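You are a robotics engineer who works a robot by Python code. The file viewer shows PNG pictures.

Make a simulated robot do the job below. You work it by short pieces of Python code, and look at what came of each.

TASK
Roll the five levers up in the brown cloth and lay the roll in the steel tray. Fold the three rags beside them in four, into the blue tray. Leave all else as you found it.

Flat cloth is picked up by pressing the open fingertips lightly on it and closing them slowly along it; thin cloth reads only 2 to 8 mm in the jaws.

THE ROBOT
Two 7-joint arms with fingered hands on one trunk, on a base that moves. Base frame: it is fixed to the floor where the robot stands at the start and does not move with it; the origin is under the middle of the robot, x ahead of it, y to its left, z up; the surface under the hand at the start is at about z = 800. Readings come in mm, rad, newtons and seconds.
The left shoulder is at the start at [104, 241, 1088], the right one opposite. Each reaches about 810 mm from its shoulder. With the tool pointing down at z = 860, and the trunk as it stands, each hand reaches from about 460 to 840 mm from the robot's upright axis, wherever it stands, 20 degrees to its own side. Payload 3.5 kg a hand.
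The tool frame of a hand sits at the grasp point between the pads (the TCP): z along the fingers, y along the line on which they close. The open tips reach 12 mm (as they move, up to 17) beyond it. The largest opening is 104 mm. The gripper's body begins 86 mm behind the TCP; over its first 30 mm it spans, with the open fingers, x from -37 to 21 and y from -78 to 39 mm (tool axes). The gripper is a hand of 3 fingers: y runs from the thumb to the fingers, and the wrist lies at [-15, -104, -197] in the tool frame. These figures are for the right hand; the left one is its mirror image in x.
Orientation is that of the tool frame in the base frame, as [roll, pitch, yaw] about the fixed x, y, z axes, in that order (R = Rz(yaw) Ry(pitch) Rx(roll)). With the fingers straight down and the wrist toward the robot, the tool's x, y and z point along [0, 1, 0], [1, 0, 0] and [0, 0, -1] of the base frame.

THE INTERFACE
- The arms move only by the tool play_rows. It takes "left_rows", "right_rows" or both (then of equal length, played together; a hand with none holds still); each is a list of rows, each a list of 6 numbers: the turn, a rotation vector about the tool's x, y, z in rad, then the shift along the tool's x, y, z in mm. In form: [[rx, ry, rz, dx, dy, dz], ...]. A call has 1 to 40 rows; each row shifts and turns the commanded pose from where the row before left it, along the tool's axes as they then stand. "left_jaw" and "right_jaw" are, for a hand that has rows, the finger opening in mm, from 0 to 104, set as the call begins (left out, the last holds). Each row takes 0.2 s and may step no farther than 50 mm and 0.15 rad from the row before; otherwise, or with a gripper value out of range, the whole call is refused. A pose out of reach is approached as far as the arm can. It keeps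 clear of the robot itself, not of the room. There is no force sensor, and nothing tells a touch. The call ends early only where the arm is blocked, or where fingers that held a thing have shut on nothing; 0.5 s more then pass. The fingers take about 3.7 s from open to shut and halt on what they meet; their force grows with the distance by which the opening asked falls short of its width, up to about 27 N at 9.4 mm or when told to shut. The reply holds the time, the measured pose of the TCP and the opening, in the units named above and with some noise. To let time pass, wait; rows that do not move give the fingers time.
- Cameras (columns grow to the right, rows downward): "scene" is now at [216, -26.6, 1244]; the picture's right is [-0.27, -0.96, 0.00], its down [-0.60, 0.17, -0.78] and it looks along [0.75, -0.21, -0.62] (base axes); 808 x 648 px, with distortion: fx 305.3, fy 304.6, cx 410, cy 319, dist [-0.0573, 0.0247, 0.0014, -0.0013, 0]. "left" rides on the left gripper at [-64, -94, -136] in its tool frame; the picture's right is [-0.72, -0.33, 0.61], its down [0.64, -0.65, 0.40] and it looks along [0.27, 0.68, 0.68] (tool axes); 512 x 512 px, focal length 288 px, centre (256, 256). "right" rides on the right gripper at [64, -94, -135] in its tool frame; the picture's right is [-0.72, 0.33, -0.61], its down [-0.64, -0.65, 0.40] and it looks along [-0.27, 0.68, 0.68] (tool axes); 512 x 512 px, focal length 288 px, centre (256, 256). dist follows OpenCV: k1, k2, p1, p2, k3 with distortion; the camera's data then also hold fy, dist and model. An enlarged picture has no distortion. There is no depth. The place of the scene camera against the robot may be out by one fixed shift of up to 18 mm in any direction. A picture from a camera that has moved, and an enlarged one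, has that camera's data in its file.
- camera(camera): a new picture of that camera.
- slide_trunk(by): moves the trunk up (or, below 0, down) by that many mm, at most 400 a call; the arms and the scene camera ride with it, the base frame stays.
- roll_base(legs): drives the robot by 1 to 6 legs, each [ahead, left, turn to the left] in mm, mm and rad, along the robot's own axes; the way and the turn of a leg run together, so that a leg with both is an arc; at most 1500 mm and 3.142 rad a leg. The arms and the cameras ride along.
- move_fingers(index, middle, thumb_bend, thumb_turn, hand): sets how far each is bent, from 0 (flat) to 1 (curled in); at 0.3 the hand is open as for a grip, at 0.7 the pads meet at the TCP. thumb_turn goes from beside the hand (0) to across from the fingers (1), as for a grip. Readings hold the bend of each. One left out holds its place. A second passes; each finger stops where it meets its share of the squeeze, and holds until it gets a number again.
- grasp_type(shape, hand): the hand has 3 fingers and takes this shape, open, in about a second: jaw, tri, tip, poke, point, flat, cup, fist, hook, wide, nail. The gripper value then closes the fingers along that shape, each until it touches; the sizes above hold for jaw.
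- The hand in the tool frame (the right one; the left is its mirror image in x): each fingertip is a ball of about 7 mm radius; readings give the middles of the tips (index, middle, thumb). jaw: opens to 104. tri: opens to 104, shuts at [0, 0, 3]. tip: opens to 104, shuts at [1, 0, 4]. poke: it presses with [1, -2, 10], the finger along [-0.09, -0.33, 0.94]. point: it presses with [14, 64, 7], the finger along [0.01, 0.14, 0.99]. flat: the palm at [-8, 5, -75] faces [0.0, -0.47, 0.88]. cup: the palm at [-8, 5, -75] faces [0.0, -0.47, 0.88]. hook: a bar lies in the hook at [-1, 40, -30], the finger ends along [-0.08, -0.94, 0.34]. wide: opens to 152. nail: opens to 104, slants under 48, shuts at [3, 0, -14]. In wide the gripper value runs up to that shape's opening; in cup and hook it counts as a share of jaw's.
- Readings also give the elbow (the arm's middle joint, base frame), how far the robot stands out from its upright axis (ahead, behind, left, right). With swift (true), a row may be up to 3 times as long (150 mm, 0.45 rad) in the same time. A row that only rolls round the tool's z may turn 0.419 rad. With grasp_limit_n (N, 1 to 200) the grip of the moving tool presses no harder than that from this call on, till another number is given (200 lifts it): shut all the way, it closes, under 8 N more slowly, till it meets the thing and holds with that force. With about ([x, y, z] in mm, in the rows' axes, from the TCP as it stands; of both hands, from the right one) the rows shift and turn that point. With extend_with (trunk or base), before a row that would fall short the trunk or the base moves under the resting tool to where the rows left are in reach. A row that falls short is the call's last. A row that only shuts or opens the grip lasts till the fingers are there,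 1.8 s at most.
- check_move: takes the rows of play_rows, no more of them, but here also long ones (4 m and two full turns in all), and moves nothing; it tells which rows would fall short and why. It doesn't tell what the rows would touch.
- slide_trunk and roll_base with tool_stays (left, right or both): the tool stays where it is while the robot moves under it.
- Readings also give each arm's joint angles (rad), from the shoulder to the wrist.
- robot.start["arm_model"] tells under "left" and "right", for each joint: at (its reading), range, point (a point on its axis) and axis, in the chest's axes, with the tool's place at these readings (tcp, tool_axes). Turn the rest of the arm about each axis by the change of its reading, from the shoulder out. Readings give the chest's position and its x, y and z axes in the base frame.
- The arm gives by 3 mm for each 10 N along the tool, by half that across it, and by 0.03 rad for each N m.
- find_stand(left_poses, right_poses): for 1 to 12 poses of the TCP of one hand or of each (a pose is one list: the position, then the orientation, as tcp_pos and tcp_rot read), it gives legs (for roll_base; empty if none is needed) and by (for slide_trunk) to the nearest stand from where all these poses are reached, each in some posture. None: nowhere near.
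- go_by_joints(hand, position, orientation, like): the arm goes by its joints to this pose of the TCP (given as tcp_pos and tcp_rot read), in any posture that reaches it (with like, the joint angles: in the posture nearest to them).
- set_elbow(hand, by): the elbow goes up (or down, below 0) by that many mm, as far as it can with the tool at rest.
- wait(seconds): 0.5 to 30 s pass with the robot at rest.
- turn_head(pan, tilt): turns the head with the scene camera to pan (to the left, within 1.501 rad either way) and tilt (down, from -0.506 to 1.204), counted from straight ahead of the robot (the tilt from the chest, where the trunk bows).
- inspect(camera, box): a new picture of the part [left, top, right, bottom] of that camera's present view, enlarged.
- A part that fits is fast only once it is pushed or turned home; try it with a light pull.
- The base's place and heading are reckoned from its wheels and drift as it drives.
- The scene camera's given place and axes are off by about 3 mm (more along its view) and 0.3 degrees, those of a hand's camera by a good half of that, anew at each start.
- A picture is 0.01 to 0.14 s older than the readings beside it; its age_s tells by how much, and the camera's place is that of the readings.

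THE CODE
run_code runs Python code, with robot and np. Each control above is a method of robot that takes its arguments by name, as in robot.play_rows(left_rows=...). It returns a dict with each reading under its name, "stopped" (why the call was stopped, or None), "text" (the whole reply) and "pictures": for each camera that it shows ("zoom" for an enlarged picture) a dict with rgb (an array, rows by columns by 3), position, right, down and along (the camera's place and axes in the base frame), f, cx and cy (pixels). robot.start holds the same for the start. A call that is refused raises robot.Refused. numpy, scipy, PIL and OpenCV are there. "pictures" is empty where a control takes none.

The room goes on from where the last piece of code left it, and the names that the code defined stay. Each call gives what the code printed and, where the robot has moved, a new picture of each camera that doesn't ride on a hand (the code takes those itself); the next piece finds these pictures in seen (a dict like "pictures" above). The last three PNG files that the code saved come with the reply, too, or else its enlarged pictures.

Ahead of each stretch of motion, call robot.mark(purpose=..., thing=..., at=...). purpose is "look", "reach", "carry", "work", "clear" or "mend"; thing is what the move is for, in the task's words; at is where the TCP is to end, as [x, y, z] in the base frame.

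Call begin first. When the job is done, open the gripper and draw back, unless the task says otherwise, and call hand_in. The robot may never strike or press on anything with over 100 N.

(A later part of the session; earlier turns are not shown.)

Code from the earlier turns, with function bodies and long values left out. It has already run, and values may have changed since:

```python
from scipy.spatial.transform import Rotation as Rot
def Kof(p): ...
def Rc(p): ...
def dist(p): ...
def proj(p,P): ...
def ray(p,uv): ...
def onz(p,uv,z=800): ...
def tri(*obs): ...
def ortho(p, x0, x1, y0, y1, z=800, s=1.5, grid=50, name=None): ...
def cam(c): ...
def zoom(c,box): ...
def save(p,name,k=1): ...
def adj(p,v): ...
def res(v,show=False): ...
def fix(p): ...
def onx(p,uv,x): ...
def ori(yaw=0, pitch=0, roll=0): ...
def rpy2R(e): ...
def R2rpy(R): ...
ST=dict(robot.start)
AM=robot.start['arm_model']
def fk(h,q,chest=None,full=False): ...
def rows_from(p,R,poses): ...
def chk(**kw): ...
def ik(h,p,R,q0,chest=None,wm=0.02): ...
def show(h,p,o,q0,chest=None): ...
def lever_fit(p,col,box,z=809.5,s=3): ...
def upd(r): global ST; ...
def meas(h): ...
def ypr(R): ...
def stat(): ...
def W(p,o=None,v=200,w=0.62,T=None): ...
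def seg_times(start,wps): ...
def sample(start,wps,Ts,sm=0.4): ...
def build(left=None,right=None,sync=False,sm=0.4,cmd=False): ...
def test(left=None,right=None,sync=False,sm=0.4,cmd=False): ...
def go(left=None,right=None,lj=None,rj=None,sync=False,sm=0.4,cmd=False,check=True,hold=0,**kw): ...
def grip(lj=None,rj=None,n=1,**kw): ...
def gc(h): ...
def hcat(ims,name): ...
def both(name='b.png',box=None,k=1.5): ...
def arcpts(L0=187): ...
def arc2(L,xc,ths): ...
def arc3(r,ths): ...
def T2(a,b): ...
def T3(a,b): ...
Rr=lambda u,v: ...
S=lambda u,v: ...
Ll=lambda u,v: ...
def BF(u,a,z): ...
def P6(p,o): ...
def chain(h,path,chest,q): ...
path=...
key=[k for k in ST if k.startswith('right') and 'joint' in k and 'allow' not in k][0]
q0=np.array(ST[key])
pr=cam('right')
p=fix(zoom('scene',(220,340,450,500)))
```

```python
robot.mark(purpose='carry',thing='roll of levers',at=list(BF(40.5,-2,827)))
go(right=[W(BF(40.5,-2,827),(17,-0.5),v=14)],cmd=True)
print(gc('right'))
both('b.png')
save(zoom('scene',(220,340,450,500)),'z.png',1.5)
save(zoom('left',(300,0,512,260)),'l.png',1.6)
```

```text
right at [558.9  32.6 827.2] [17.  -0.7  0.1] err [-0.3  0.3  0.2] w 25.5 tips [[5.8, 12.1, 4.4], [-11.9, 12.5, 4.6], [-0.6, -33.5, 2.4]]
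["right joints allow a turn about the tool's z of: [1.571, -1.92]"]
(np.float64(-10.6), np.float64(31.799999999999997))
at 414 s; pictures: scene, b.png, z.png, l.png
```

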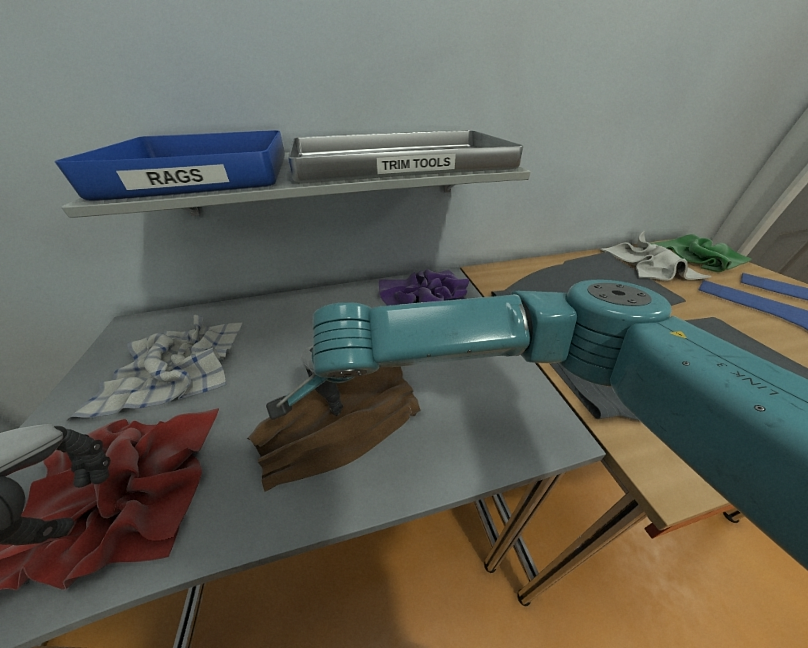

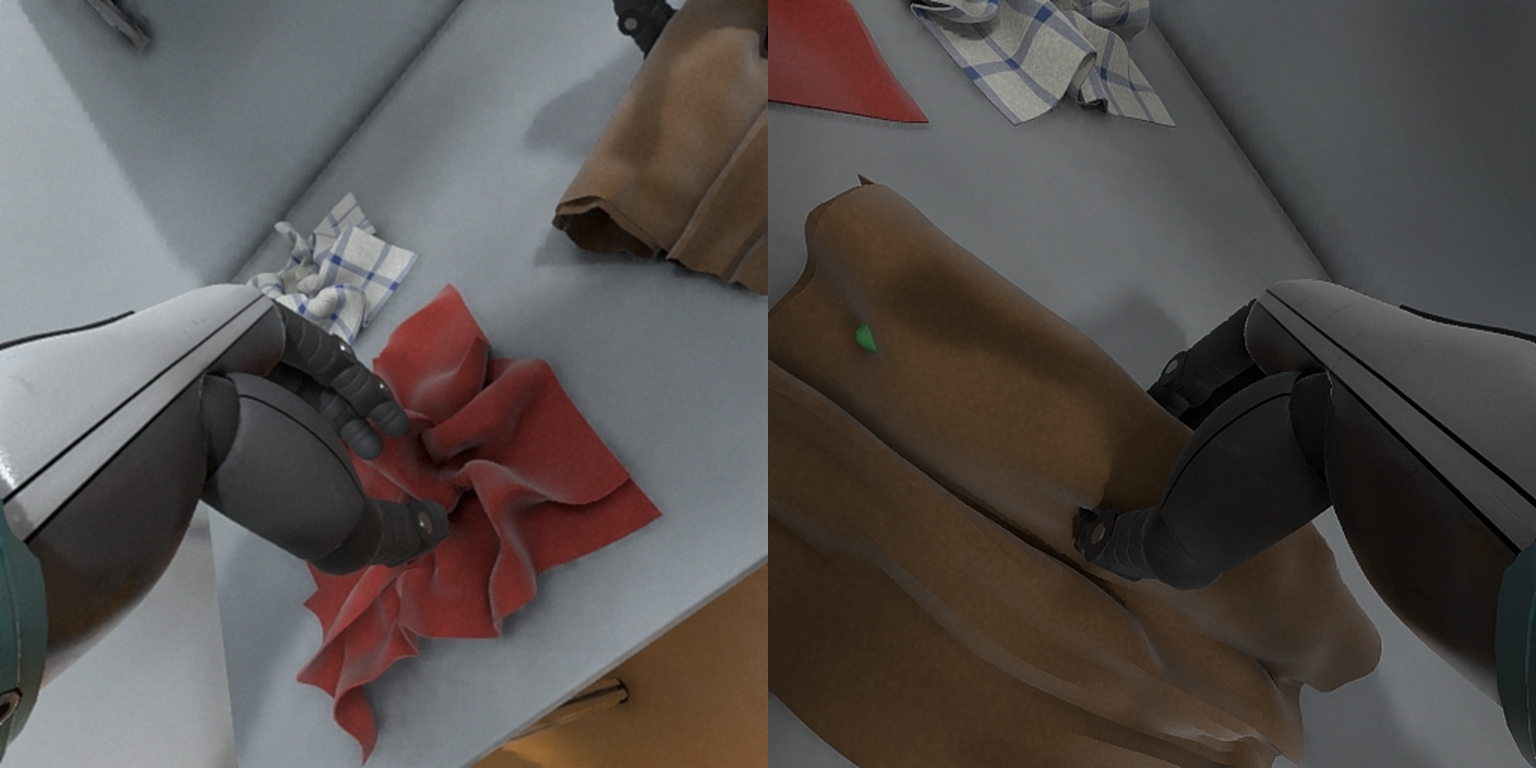

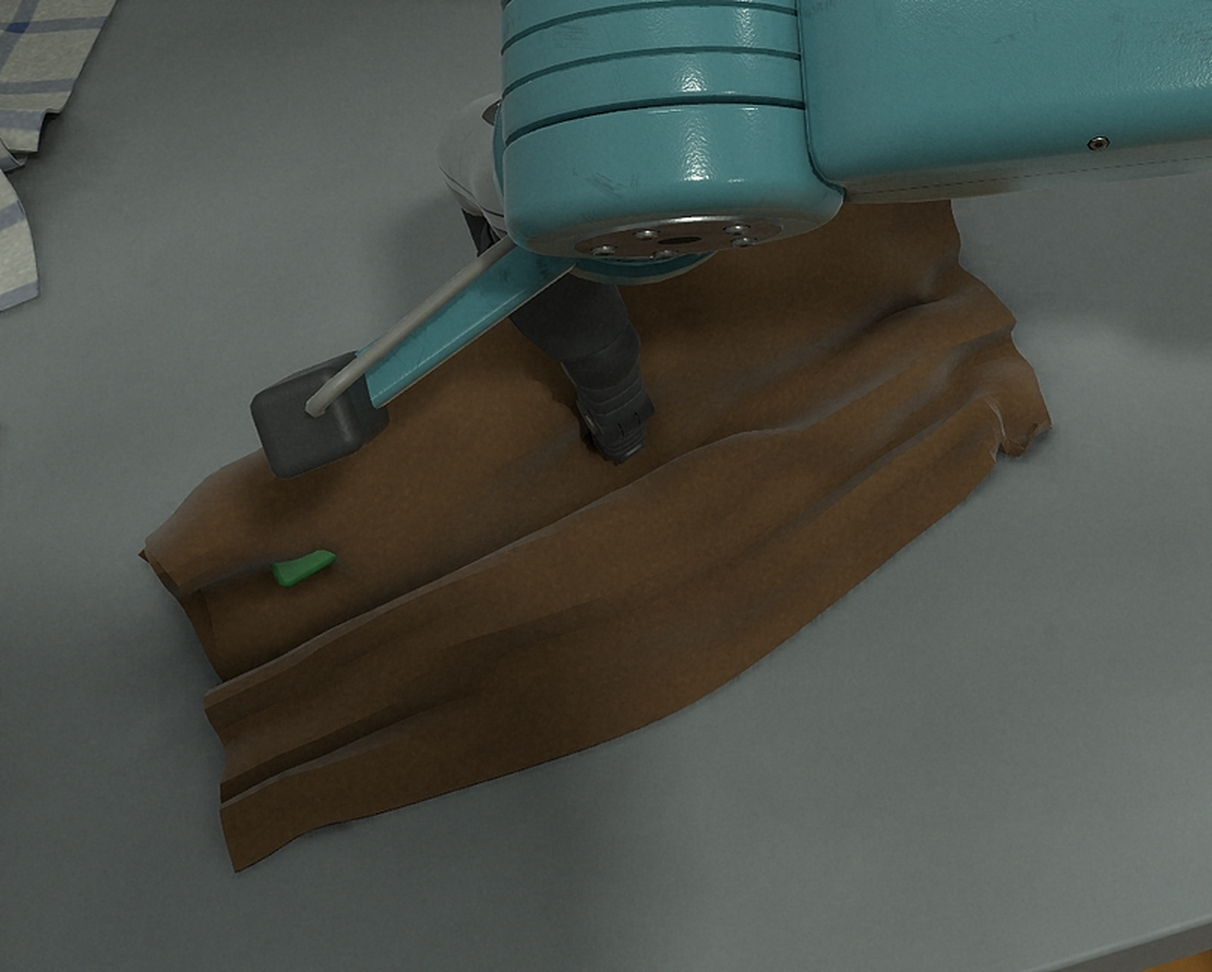

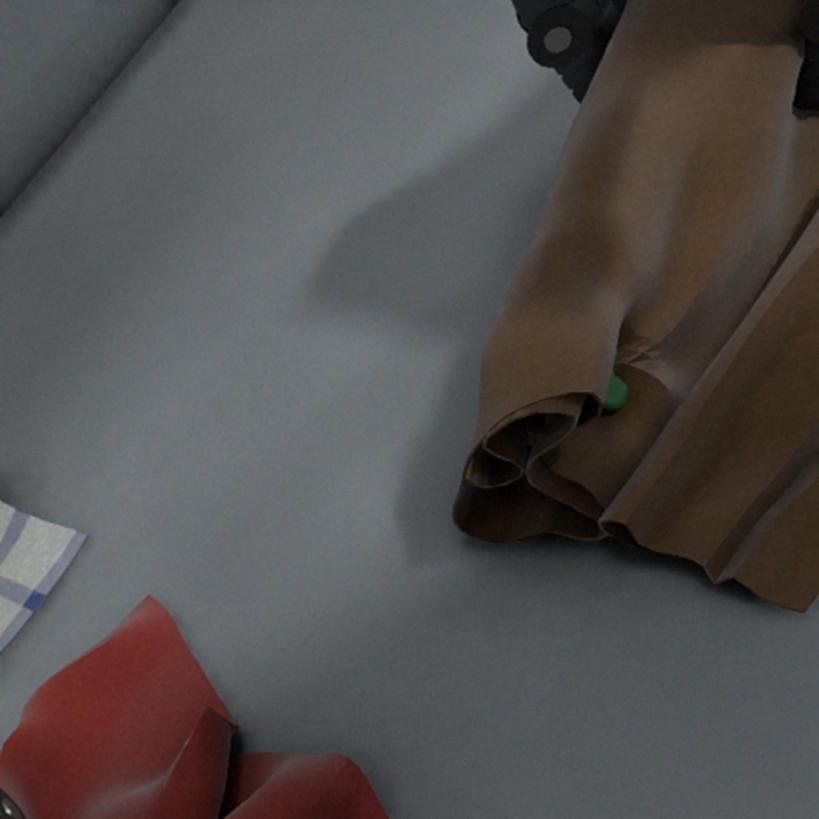

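```python
upd(robot.wait(seconds=1.0));print(gc('right'),ST['right_width'],ST['time_s'])
both('b.png')
save(zoom('scene',(220,340,450,500)),'z.png',1.5)
save(zoom('left',(330,30,490,210)),'l.png',1.8)
```

```text
(np.float64(-11.350000000000001), np.float64(16.9)) 13.2 417.8
at 421 s; pictures: scene, b.png, z.png, l.png
```

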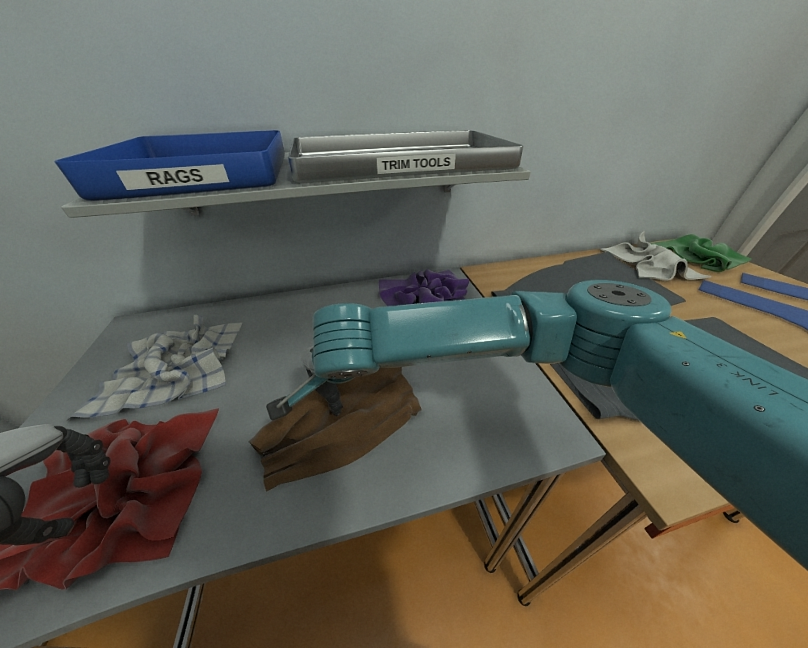

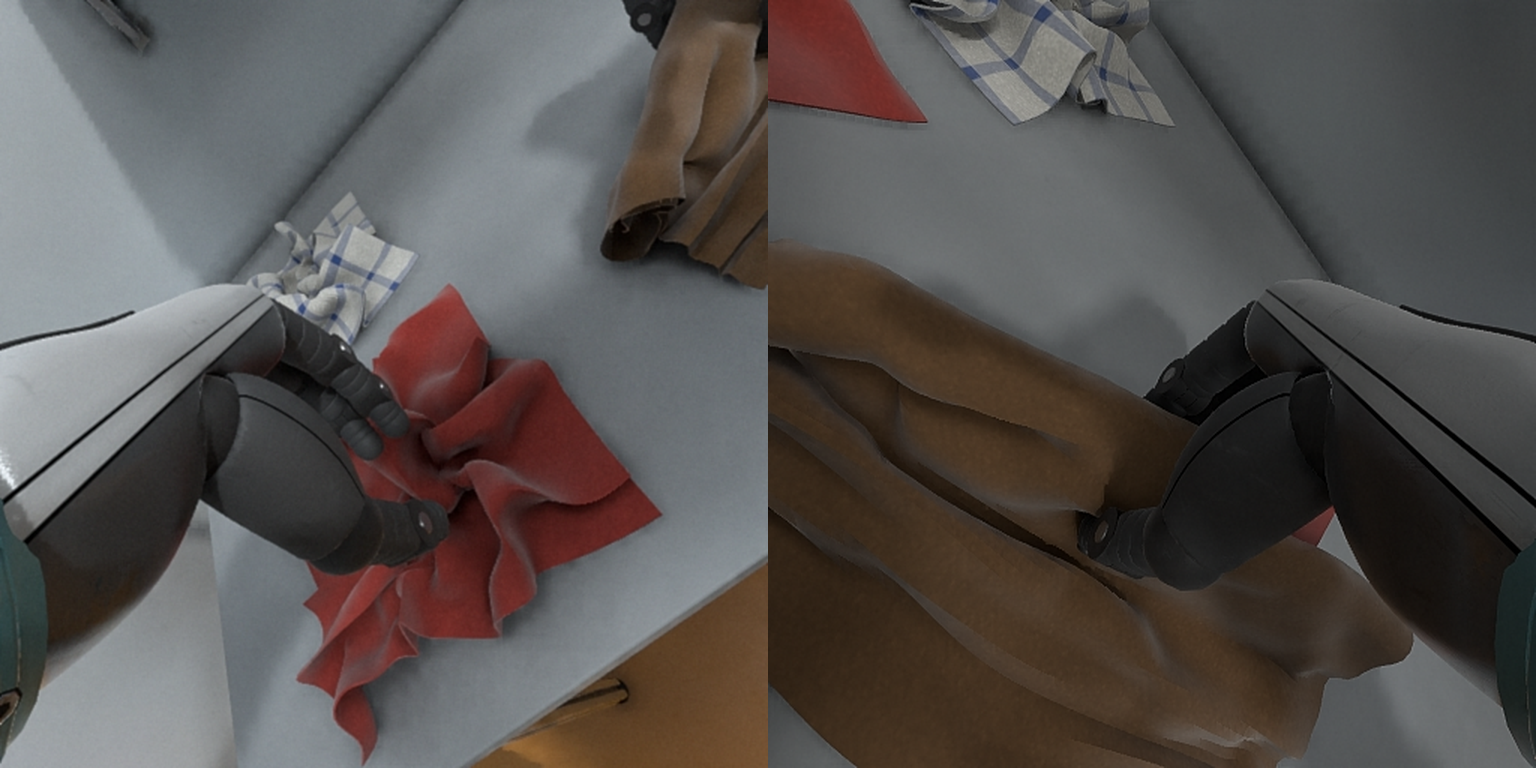

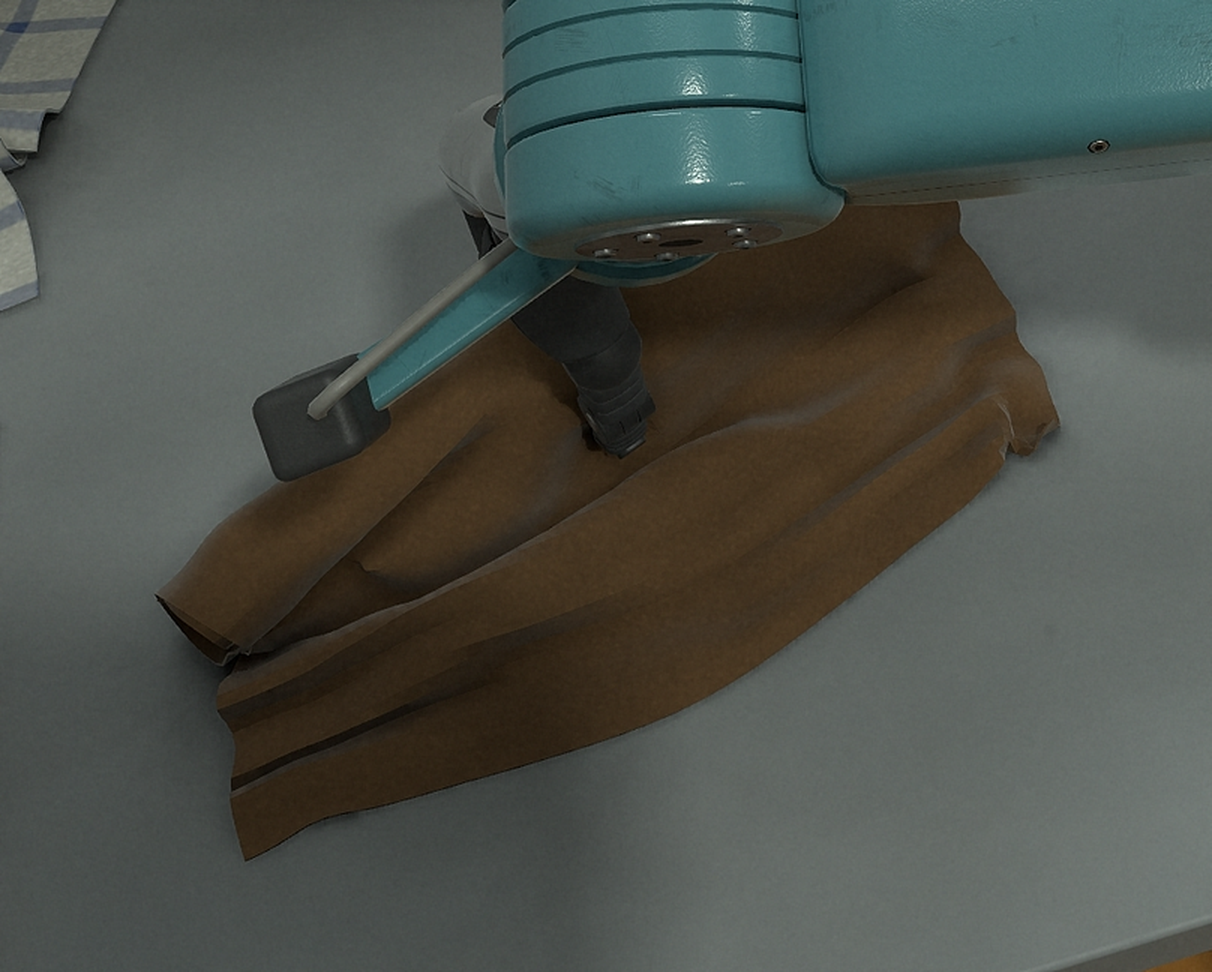

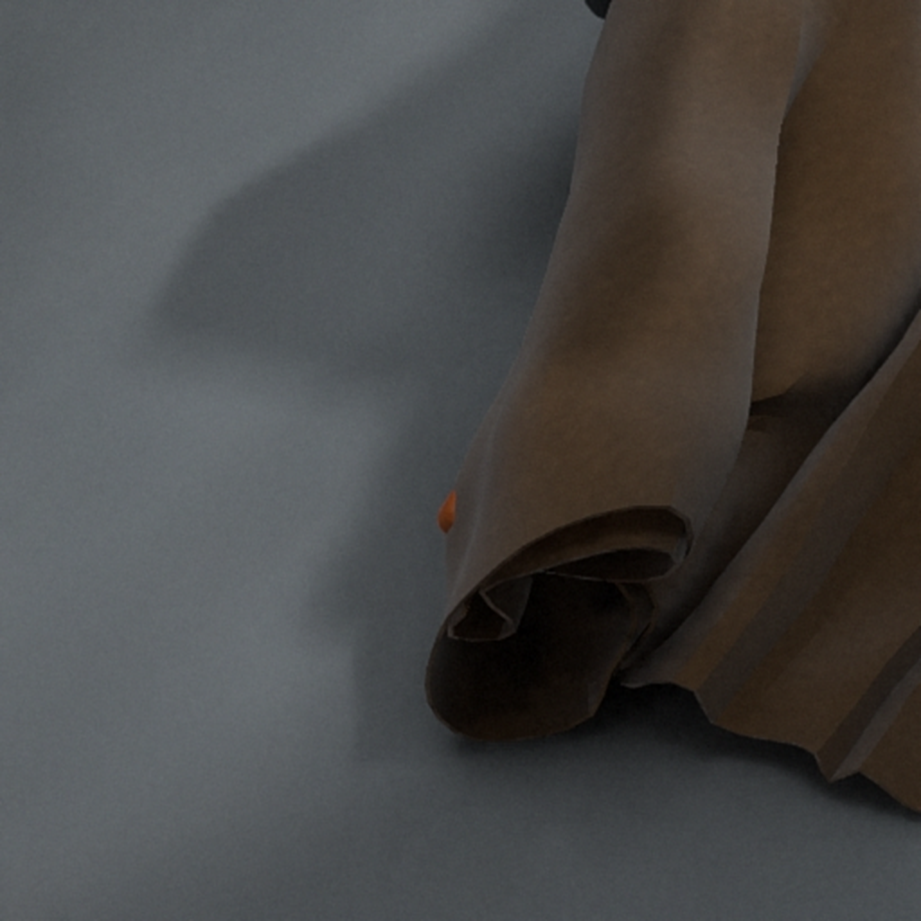

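```python
both('b.png')
save(zoom('right',(230,230,512,512)),'r.png',1.8)
save(zoom('left',(330,0,512,220)),'l.png',1.8)
upd(robot.wait(seconds=0.5));print(gc('right'),ST['right_width'],ST['time_s'],ST['right_fingertips'])
```

```text
(np.float64(-11.350000000000001), np.float64(16.9)) 13.0 427.4 [[6.1, 4.6, 4.7], [-10.5, 3.6, 4.8], [-0.8, -26.8, 3.5]]
at 428 s; pictures: scene, b.png, r.png, l.png
```

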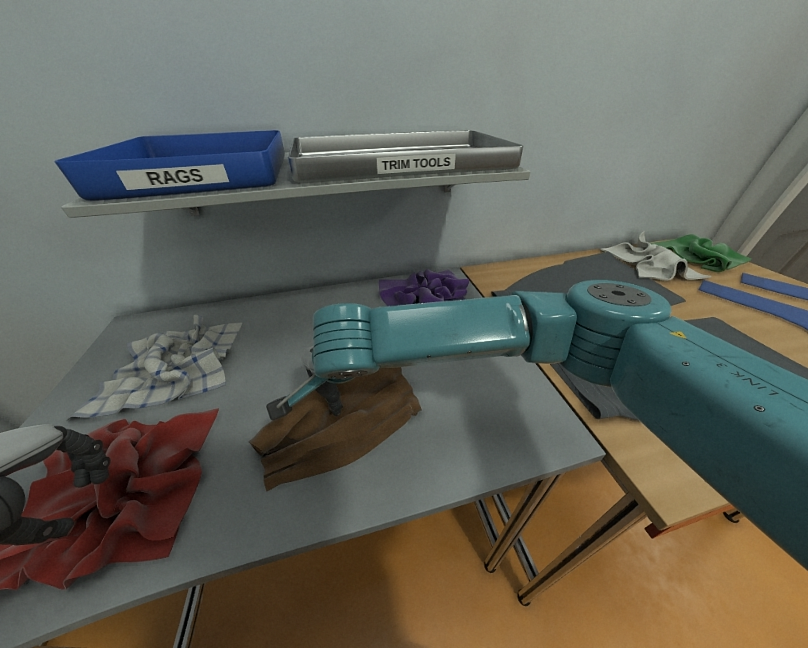

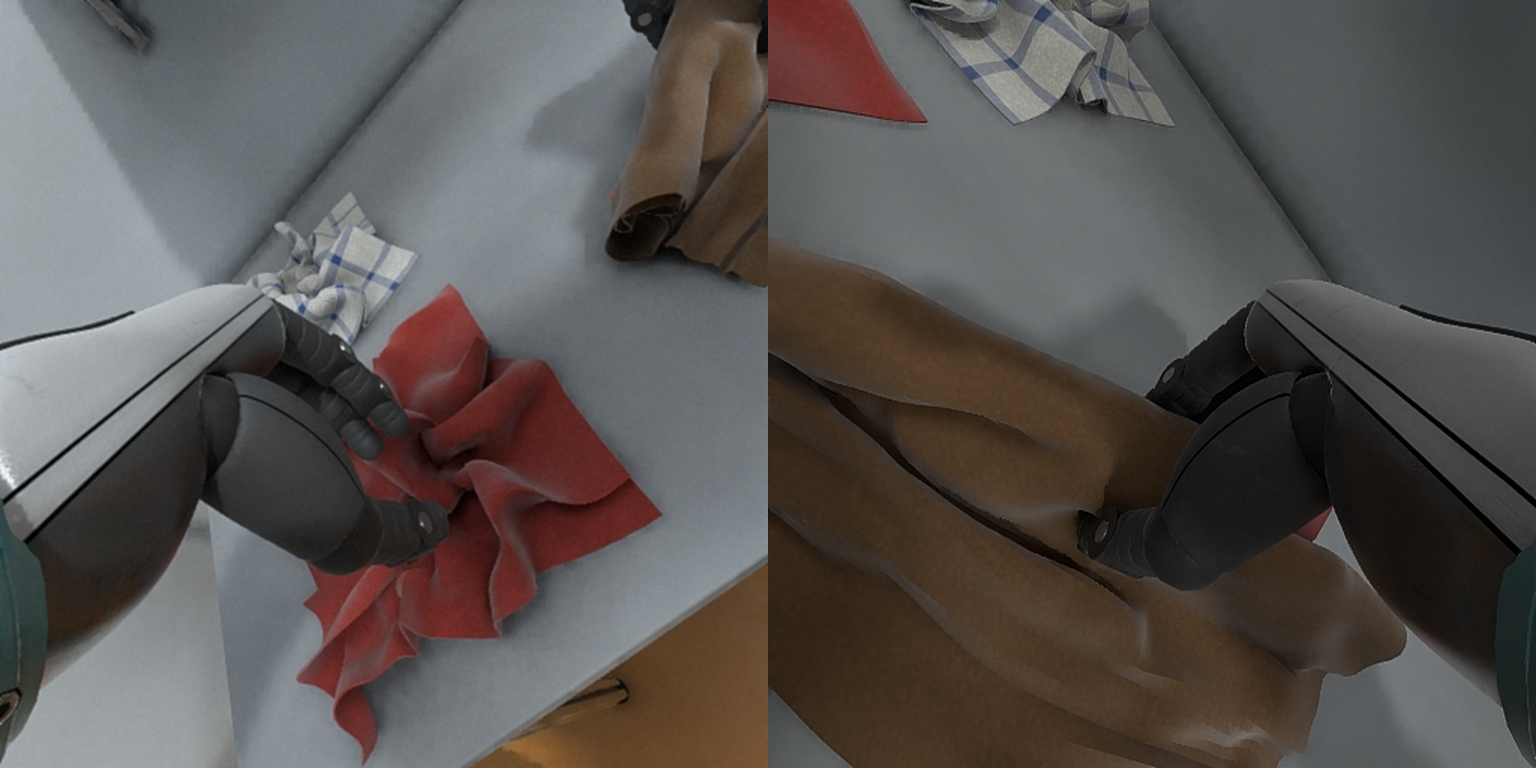

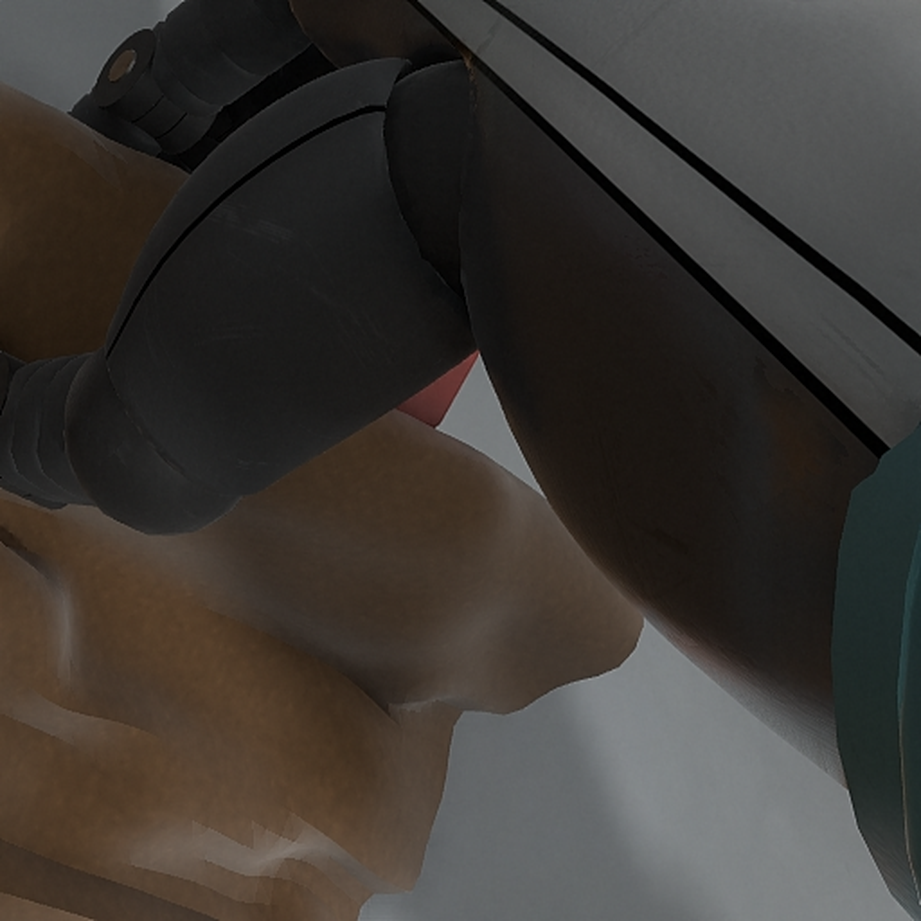

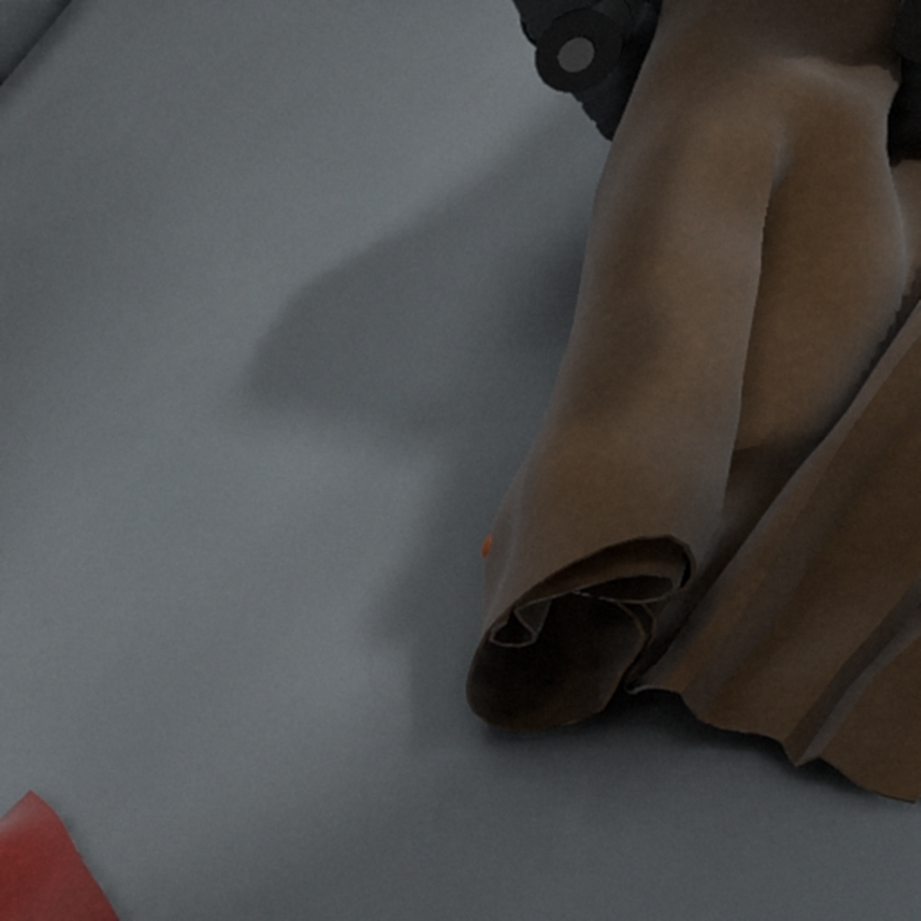

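```python
robot.mark(purpose='carry',thing='roll of levers',at=list(BF(40.5,-2,860)))
go(right=[W(BF(40.5,-2,860),(17,-0.5),v=25)],cmd=True)
print(gc('right'))
both('b.png')
save(zoom('scene',(220,330,450,490)),'z.png',1.5)
save(zoom('left',(330,0,512,220)),'l.png',1.8)
```

```text
right at [559.6  32.5 860.2] [17.  -0.7  0.1] err [0.4 0.2 0.2] w 13.0 tips [[6.1, 4.6, 4.7], [-10.5, 3.6, 4.8], [-0.8, -26.8, 3.5]]
["right joints allow a turn about the tool's z of: [1.571, -1.92]"]
(np.float64(-11.350000000000001), np.float64(16.9))
at 434 s; pictures: scene, b.png, z.png, l.png
```

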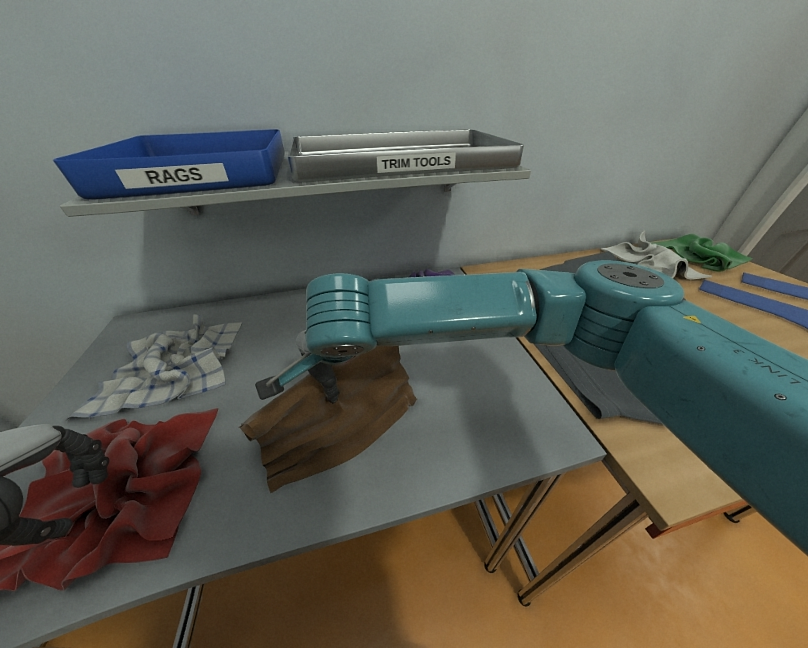

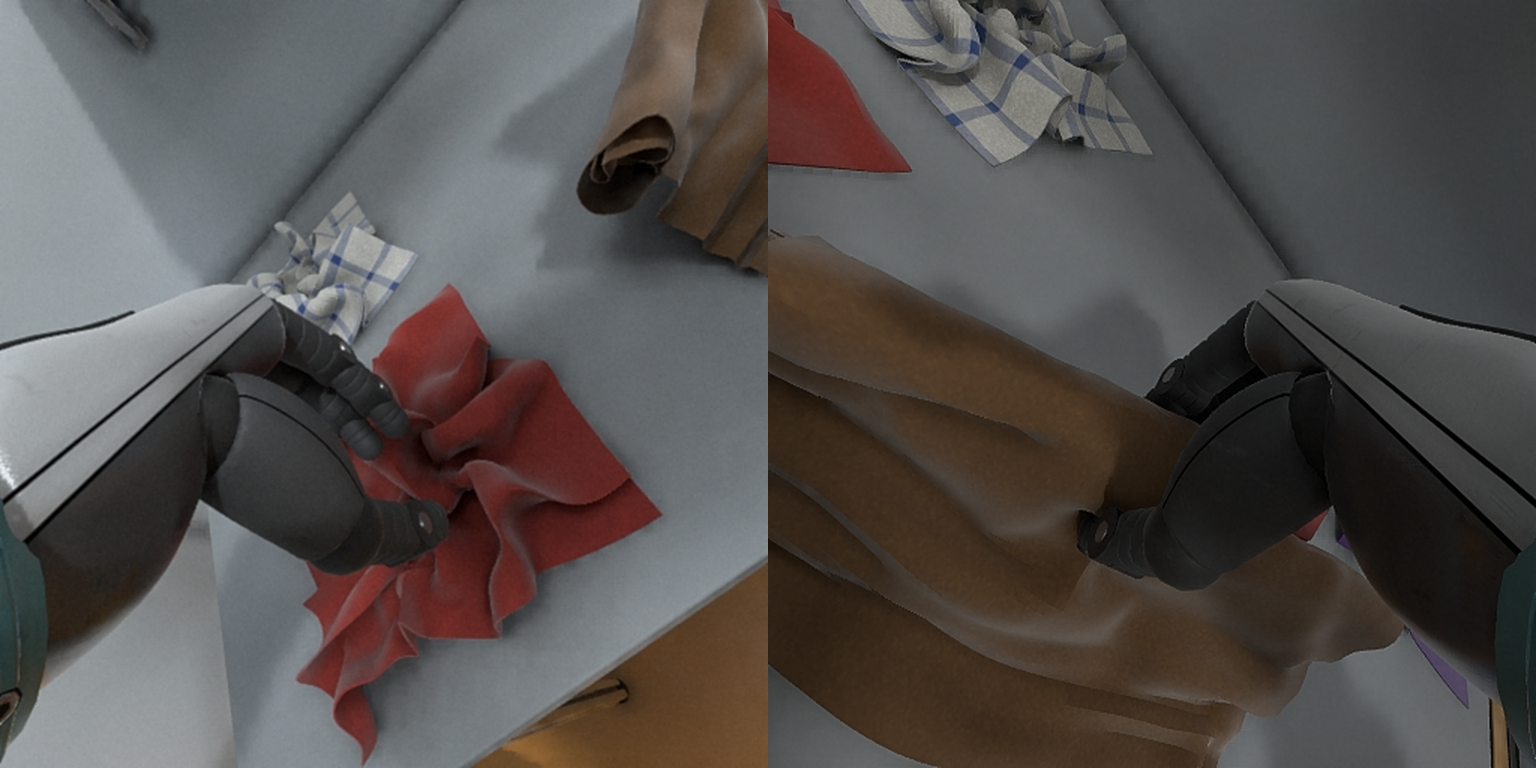

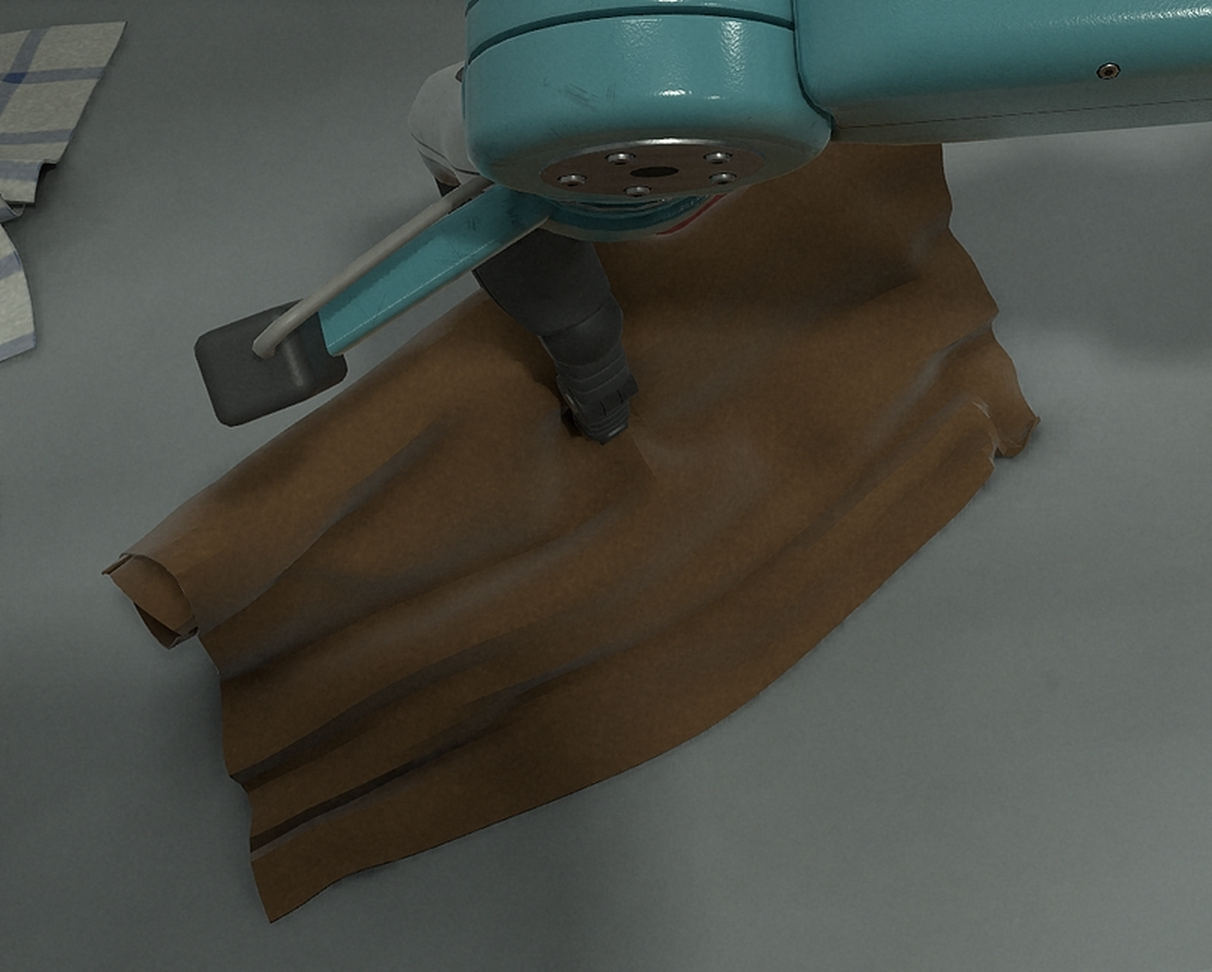

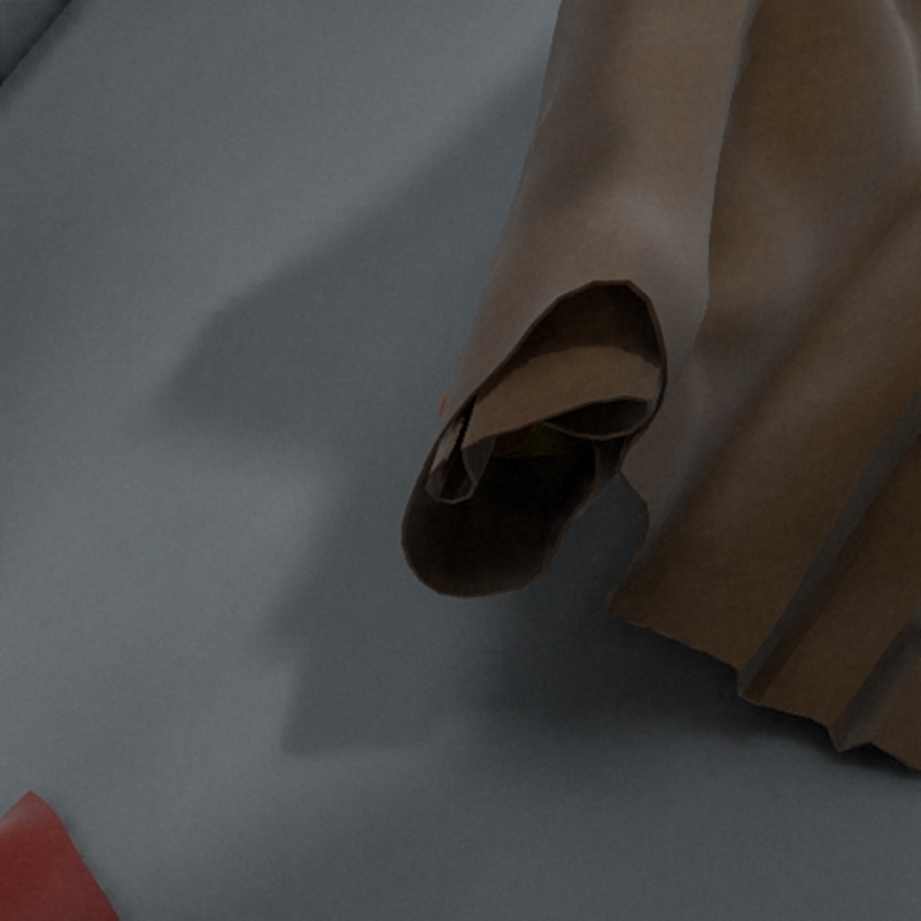

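```python
robot.mark(purpose='carry',thing='roll of levers',at=[559.6,32.5,860])
r=upd(robot.slide_trunk(by=220,tool_stays='right'));print(r['stopped'])
stat();print(gc('right'),ST['stands out'])
p=fix(cam('scene'));print(p['position'])
both('b.png')
```

```text
None
left [ 444.7  299.9 1109.6] [-5.   0.2 -0. ] w 33.2 tips [[-7.0, 23.1, 3.8], [11.1, 23.2, 3.7], [0.2, -23.8, 3.1]] q [1.145, 1.276, -1.037, 2.215, 1.025, -1.26, 0.853] elb [146.0, 522.0, 1271.0]
right [559.5  32.4 859.3] [17.1 -0.8  0.1] w 13.0 tips [[6.1, 4.6, 4.7], [-10.0, 5.2, 4.6], [-0.8, -26.8, 3.5]] q [1.182, 0.005, -1.754, 0.929, 0.696, -0.759, 1.082] elb [311.0, -214.0, 1174.0]
t 437.8 base [1.8, -1.3, 0.0] chest [21.5, -0.0, 1311.1] [0.9983, 0.0, -0.0591] trunk [-406.0, 348.0]
(np.float64(-10.95), np.float64(17.700000000000003)) [610.0, 240.0, 590.0, 300.0]
[ 140.1  -10.5 1465.5]
at 439 s; pictures: scene, b.png
```

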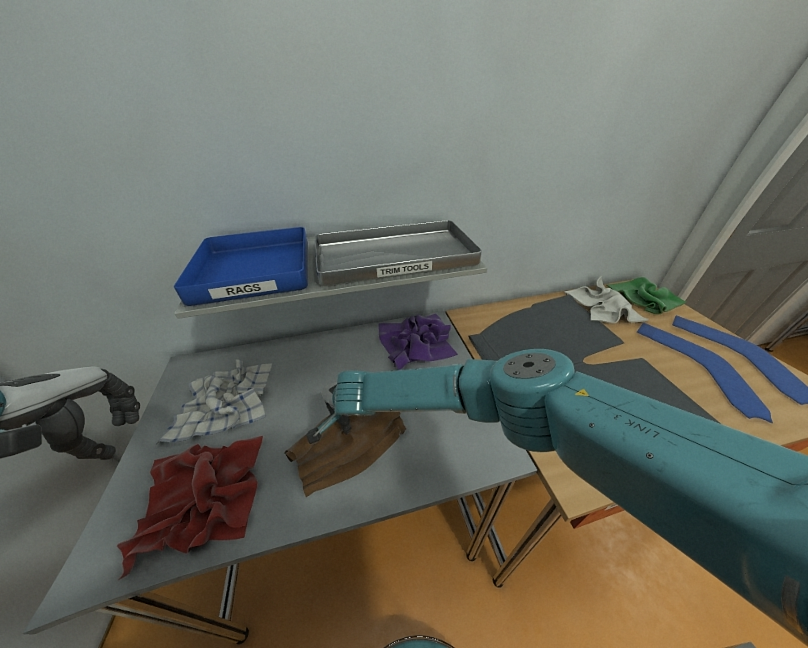

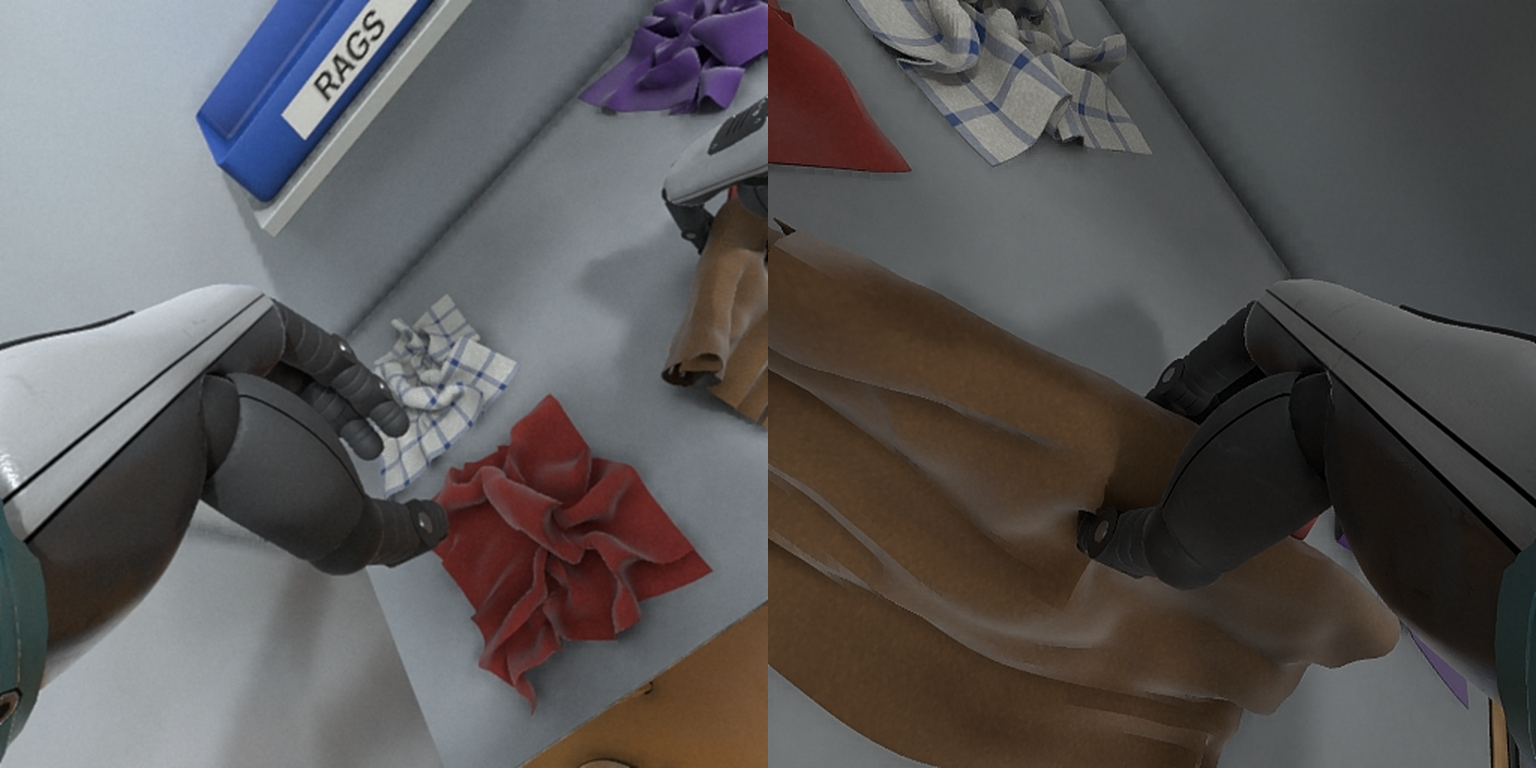

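```python
pz=fix(zoom('scene',(160,190,500,330)));save(pz,'z.png',1.8)
hcat([ortho(pz,660,960,-360,320,z=1164,s=1.6,grid=50)],'o.png')
pb=fix(zoom('scene',(300,520,540,648)));save(pb,'s.png',1)
p=fix(cam('scene'))
for z in (200,300,400,500,600,700): print(z,onz(p,(420,636),z))
print(onz(p,(330,527),800.5),onz(p,(535,470),800.5))
```

```text
200 [[224.1 -68.7 200. ]]
300 [[217.5 -64.1 300. ]]
400 [[210.9 -59.5 400. ]]
500 [[204.2 -54.9 500. ]]
600 [[197.6 -50.3 600. ]]
700 [[191.  -45.7 700. ]]
[[370.1  80.9 800.5]] [[ 358.1 -357.4  800.5]]
at 444 s; pictures: z.png, o.png, s.png
```

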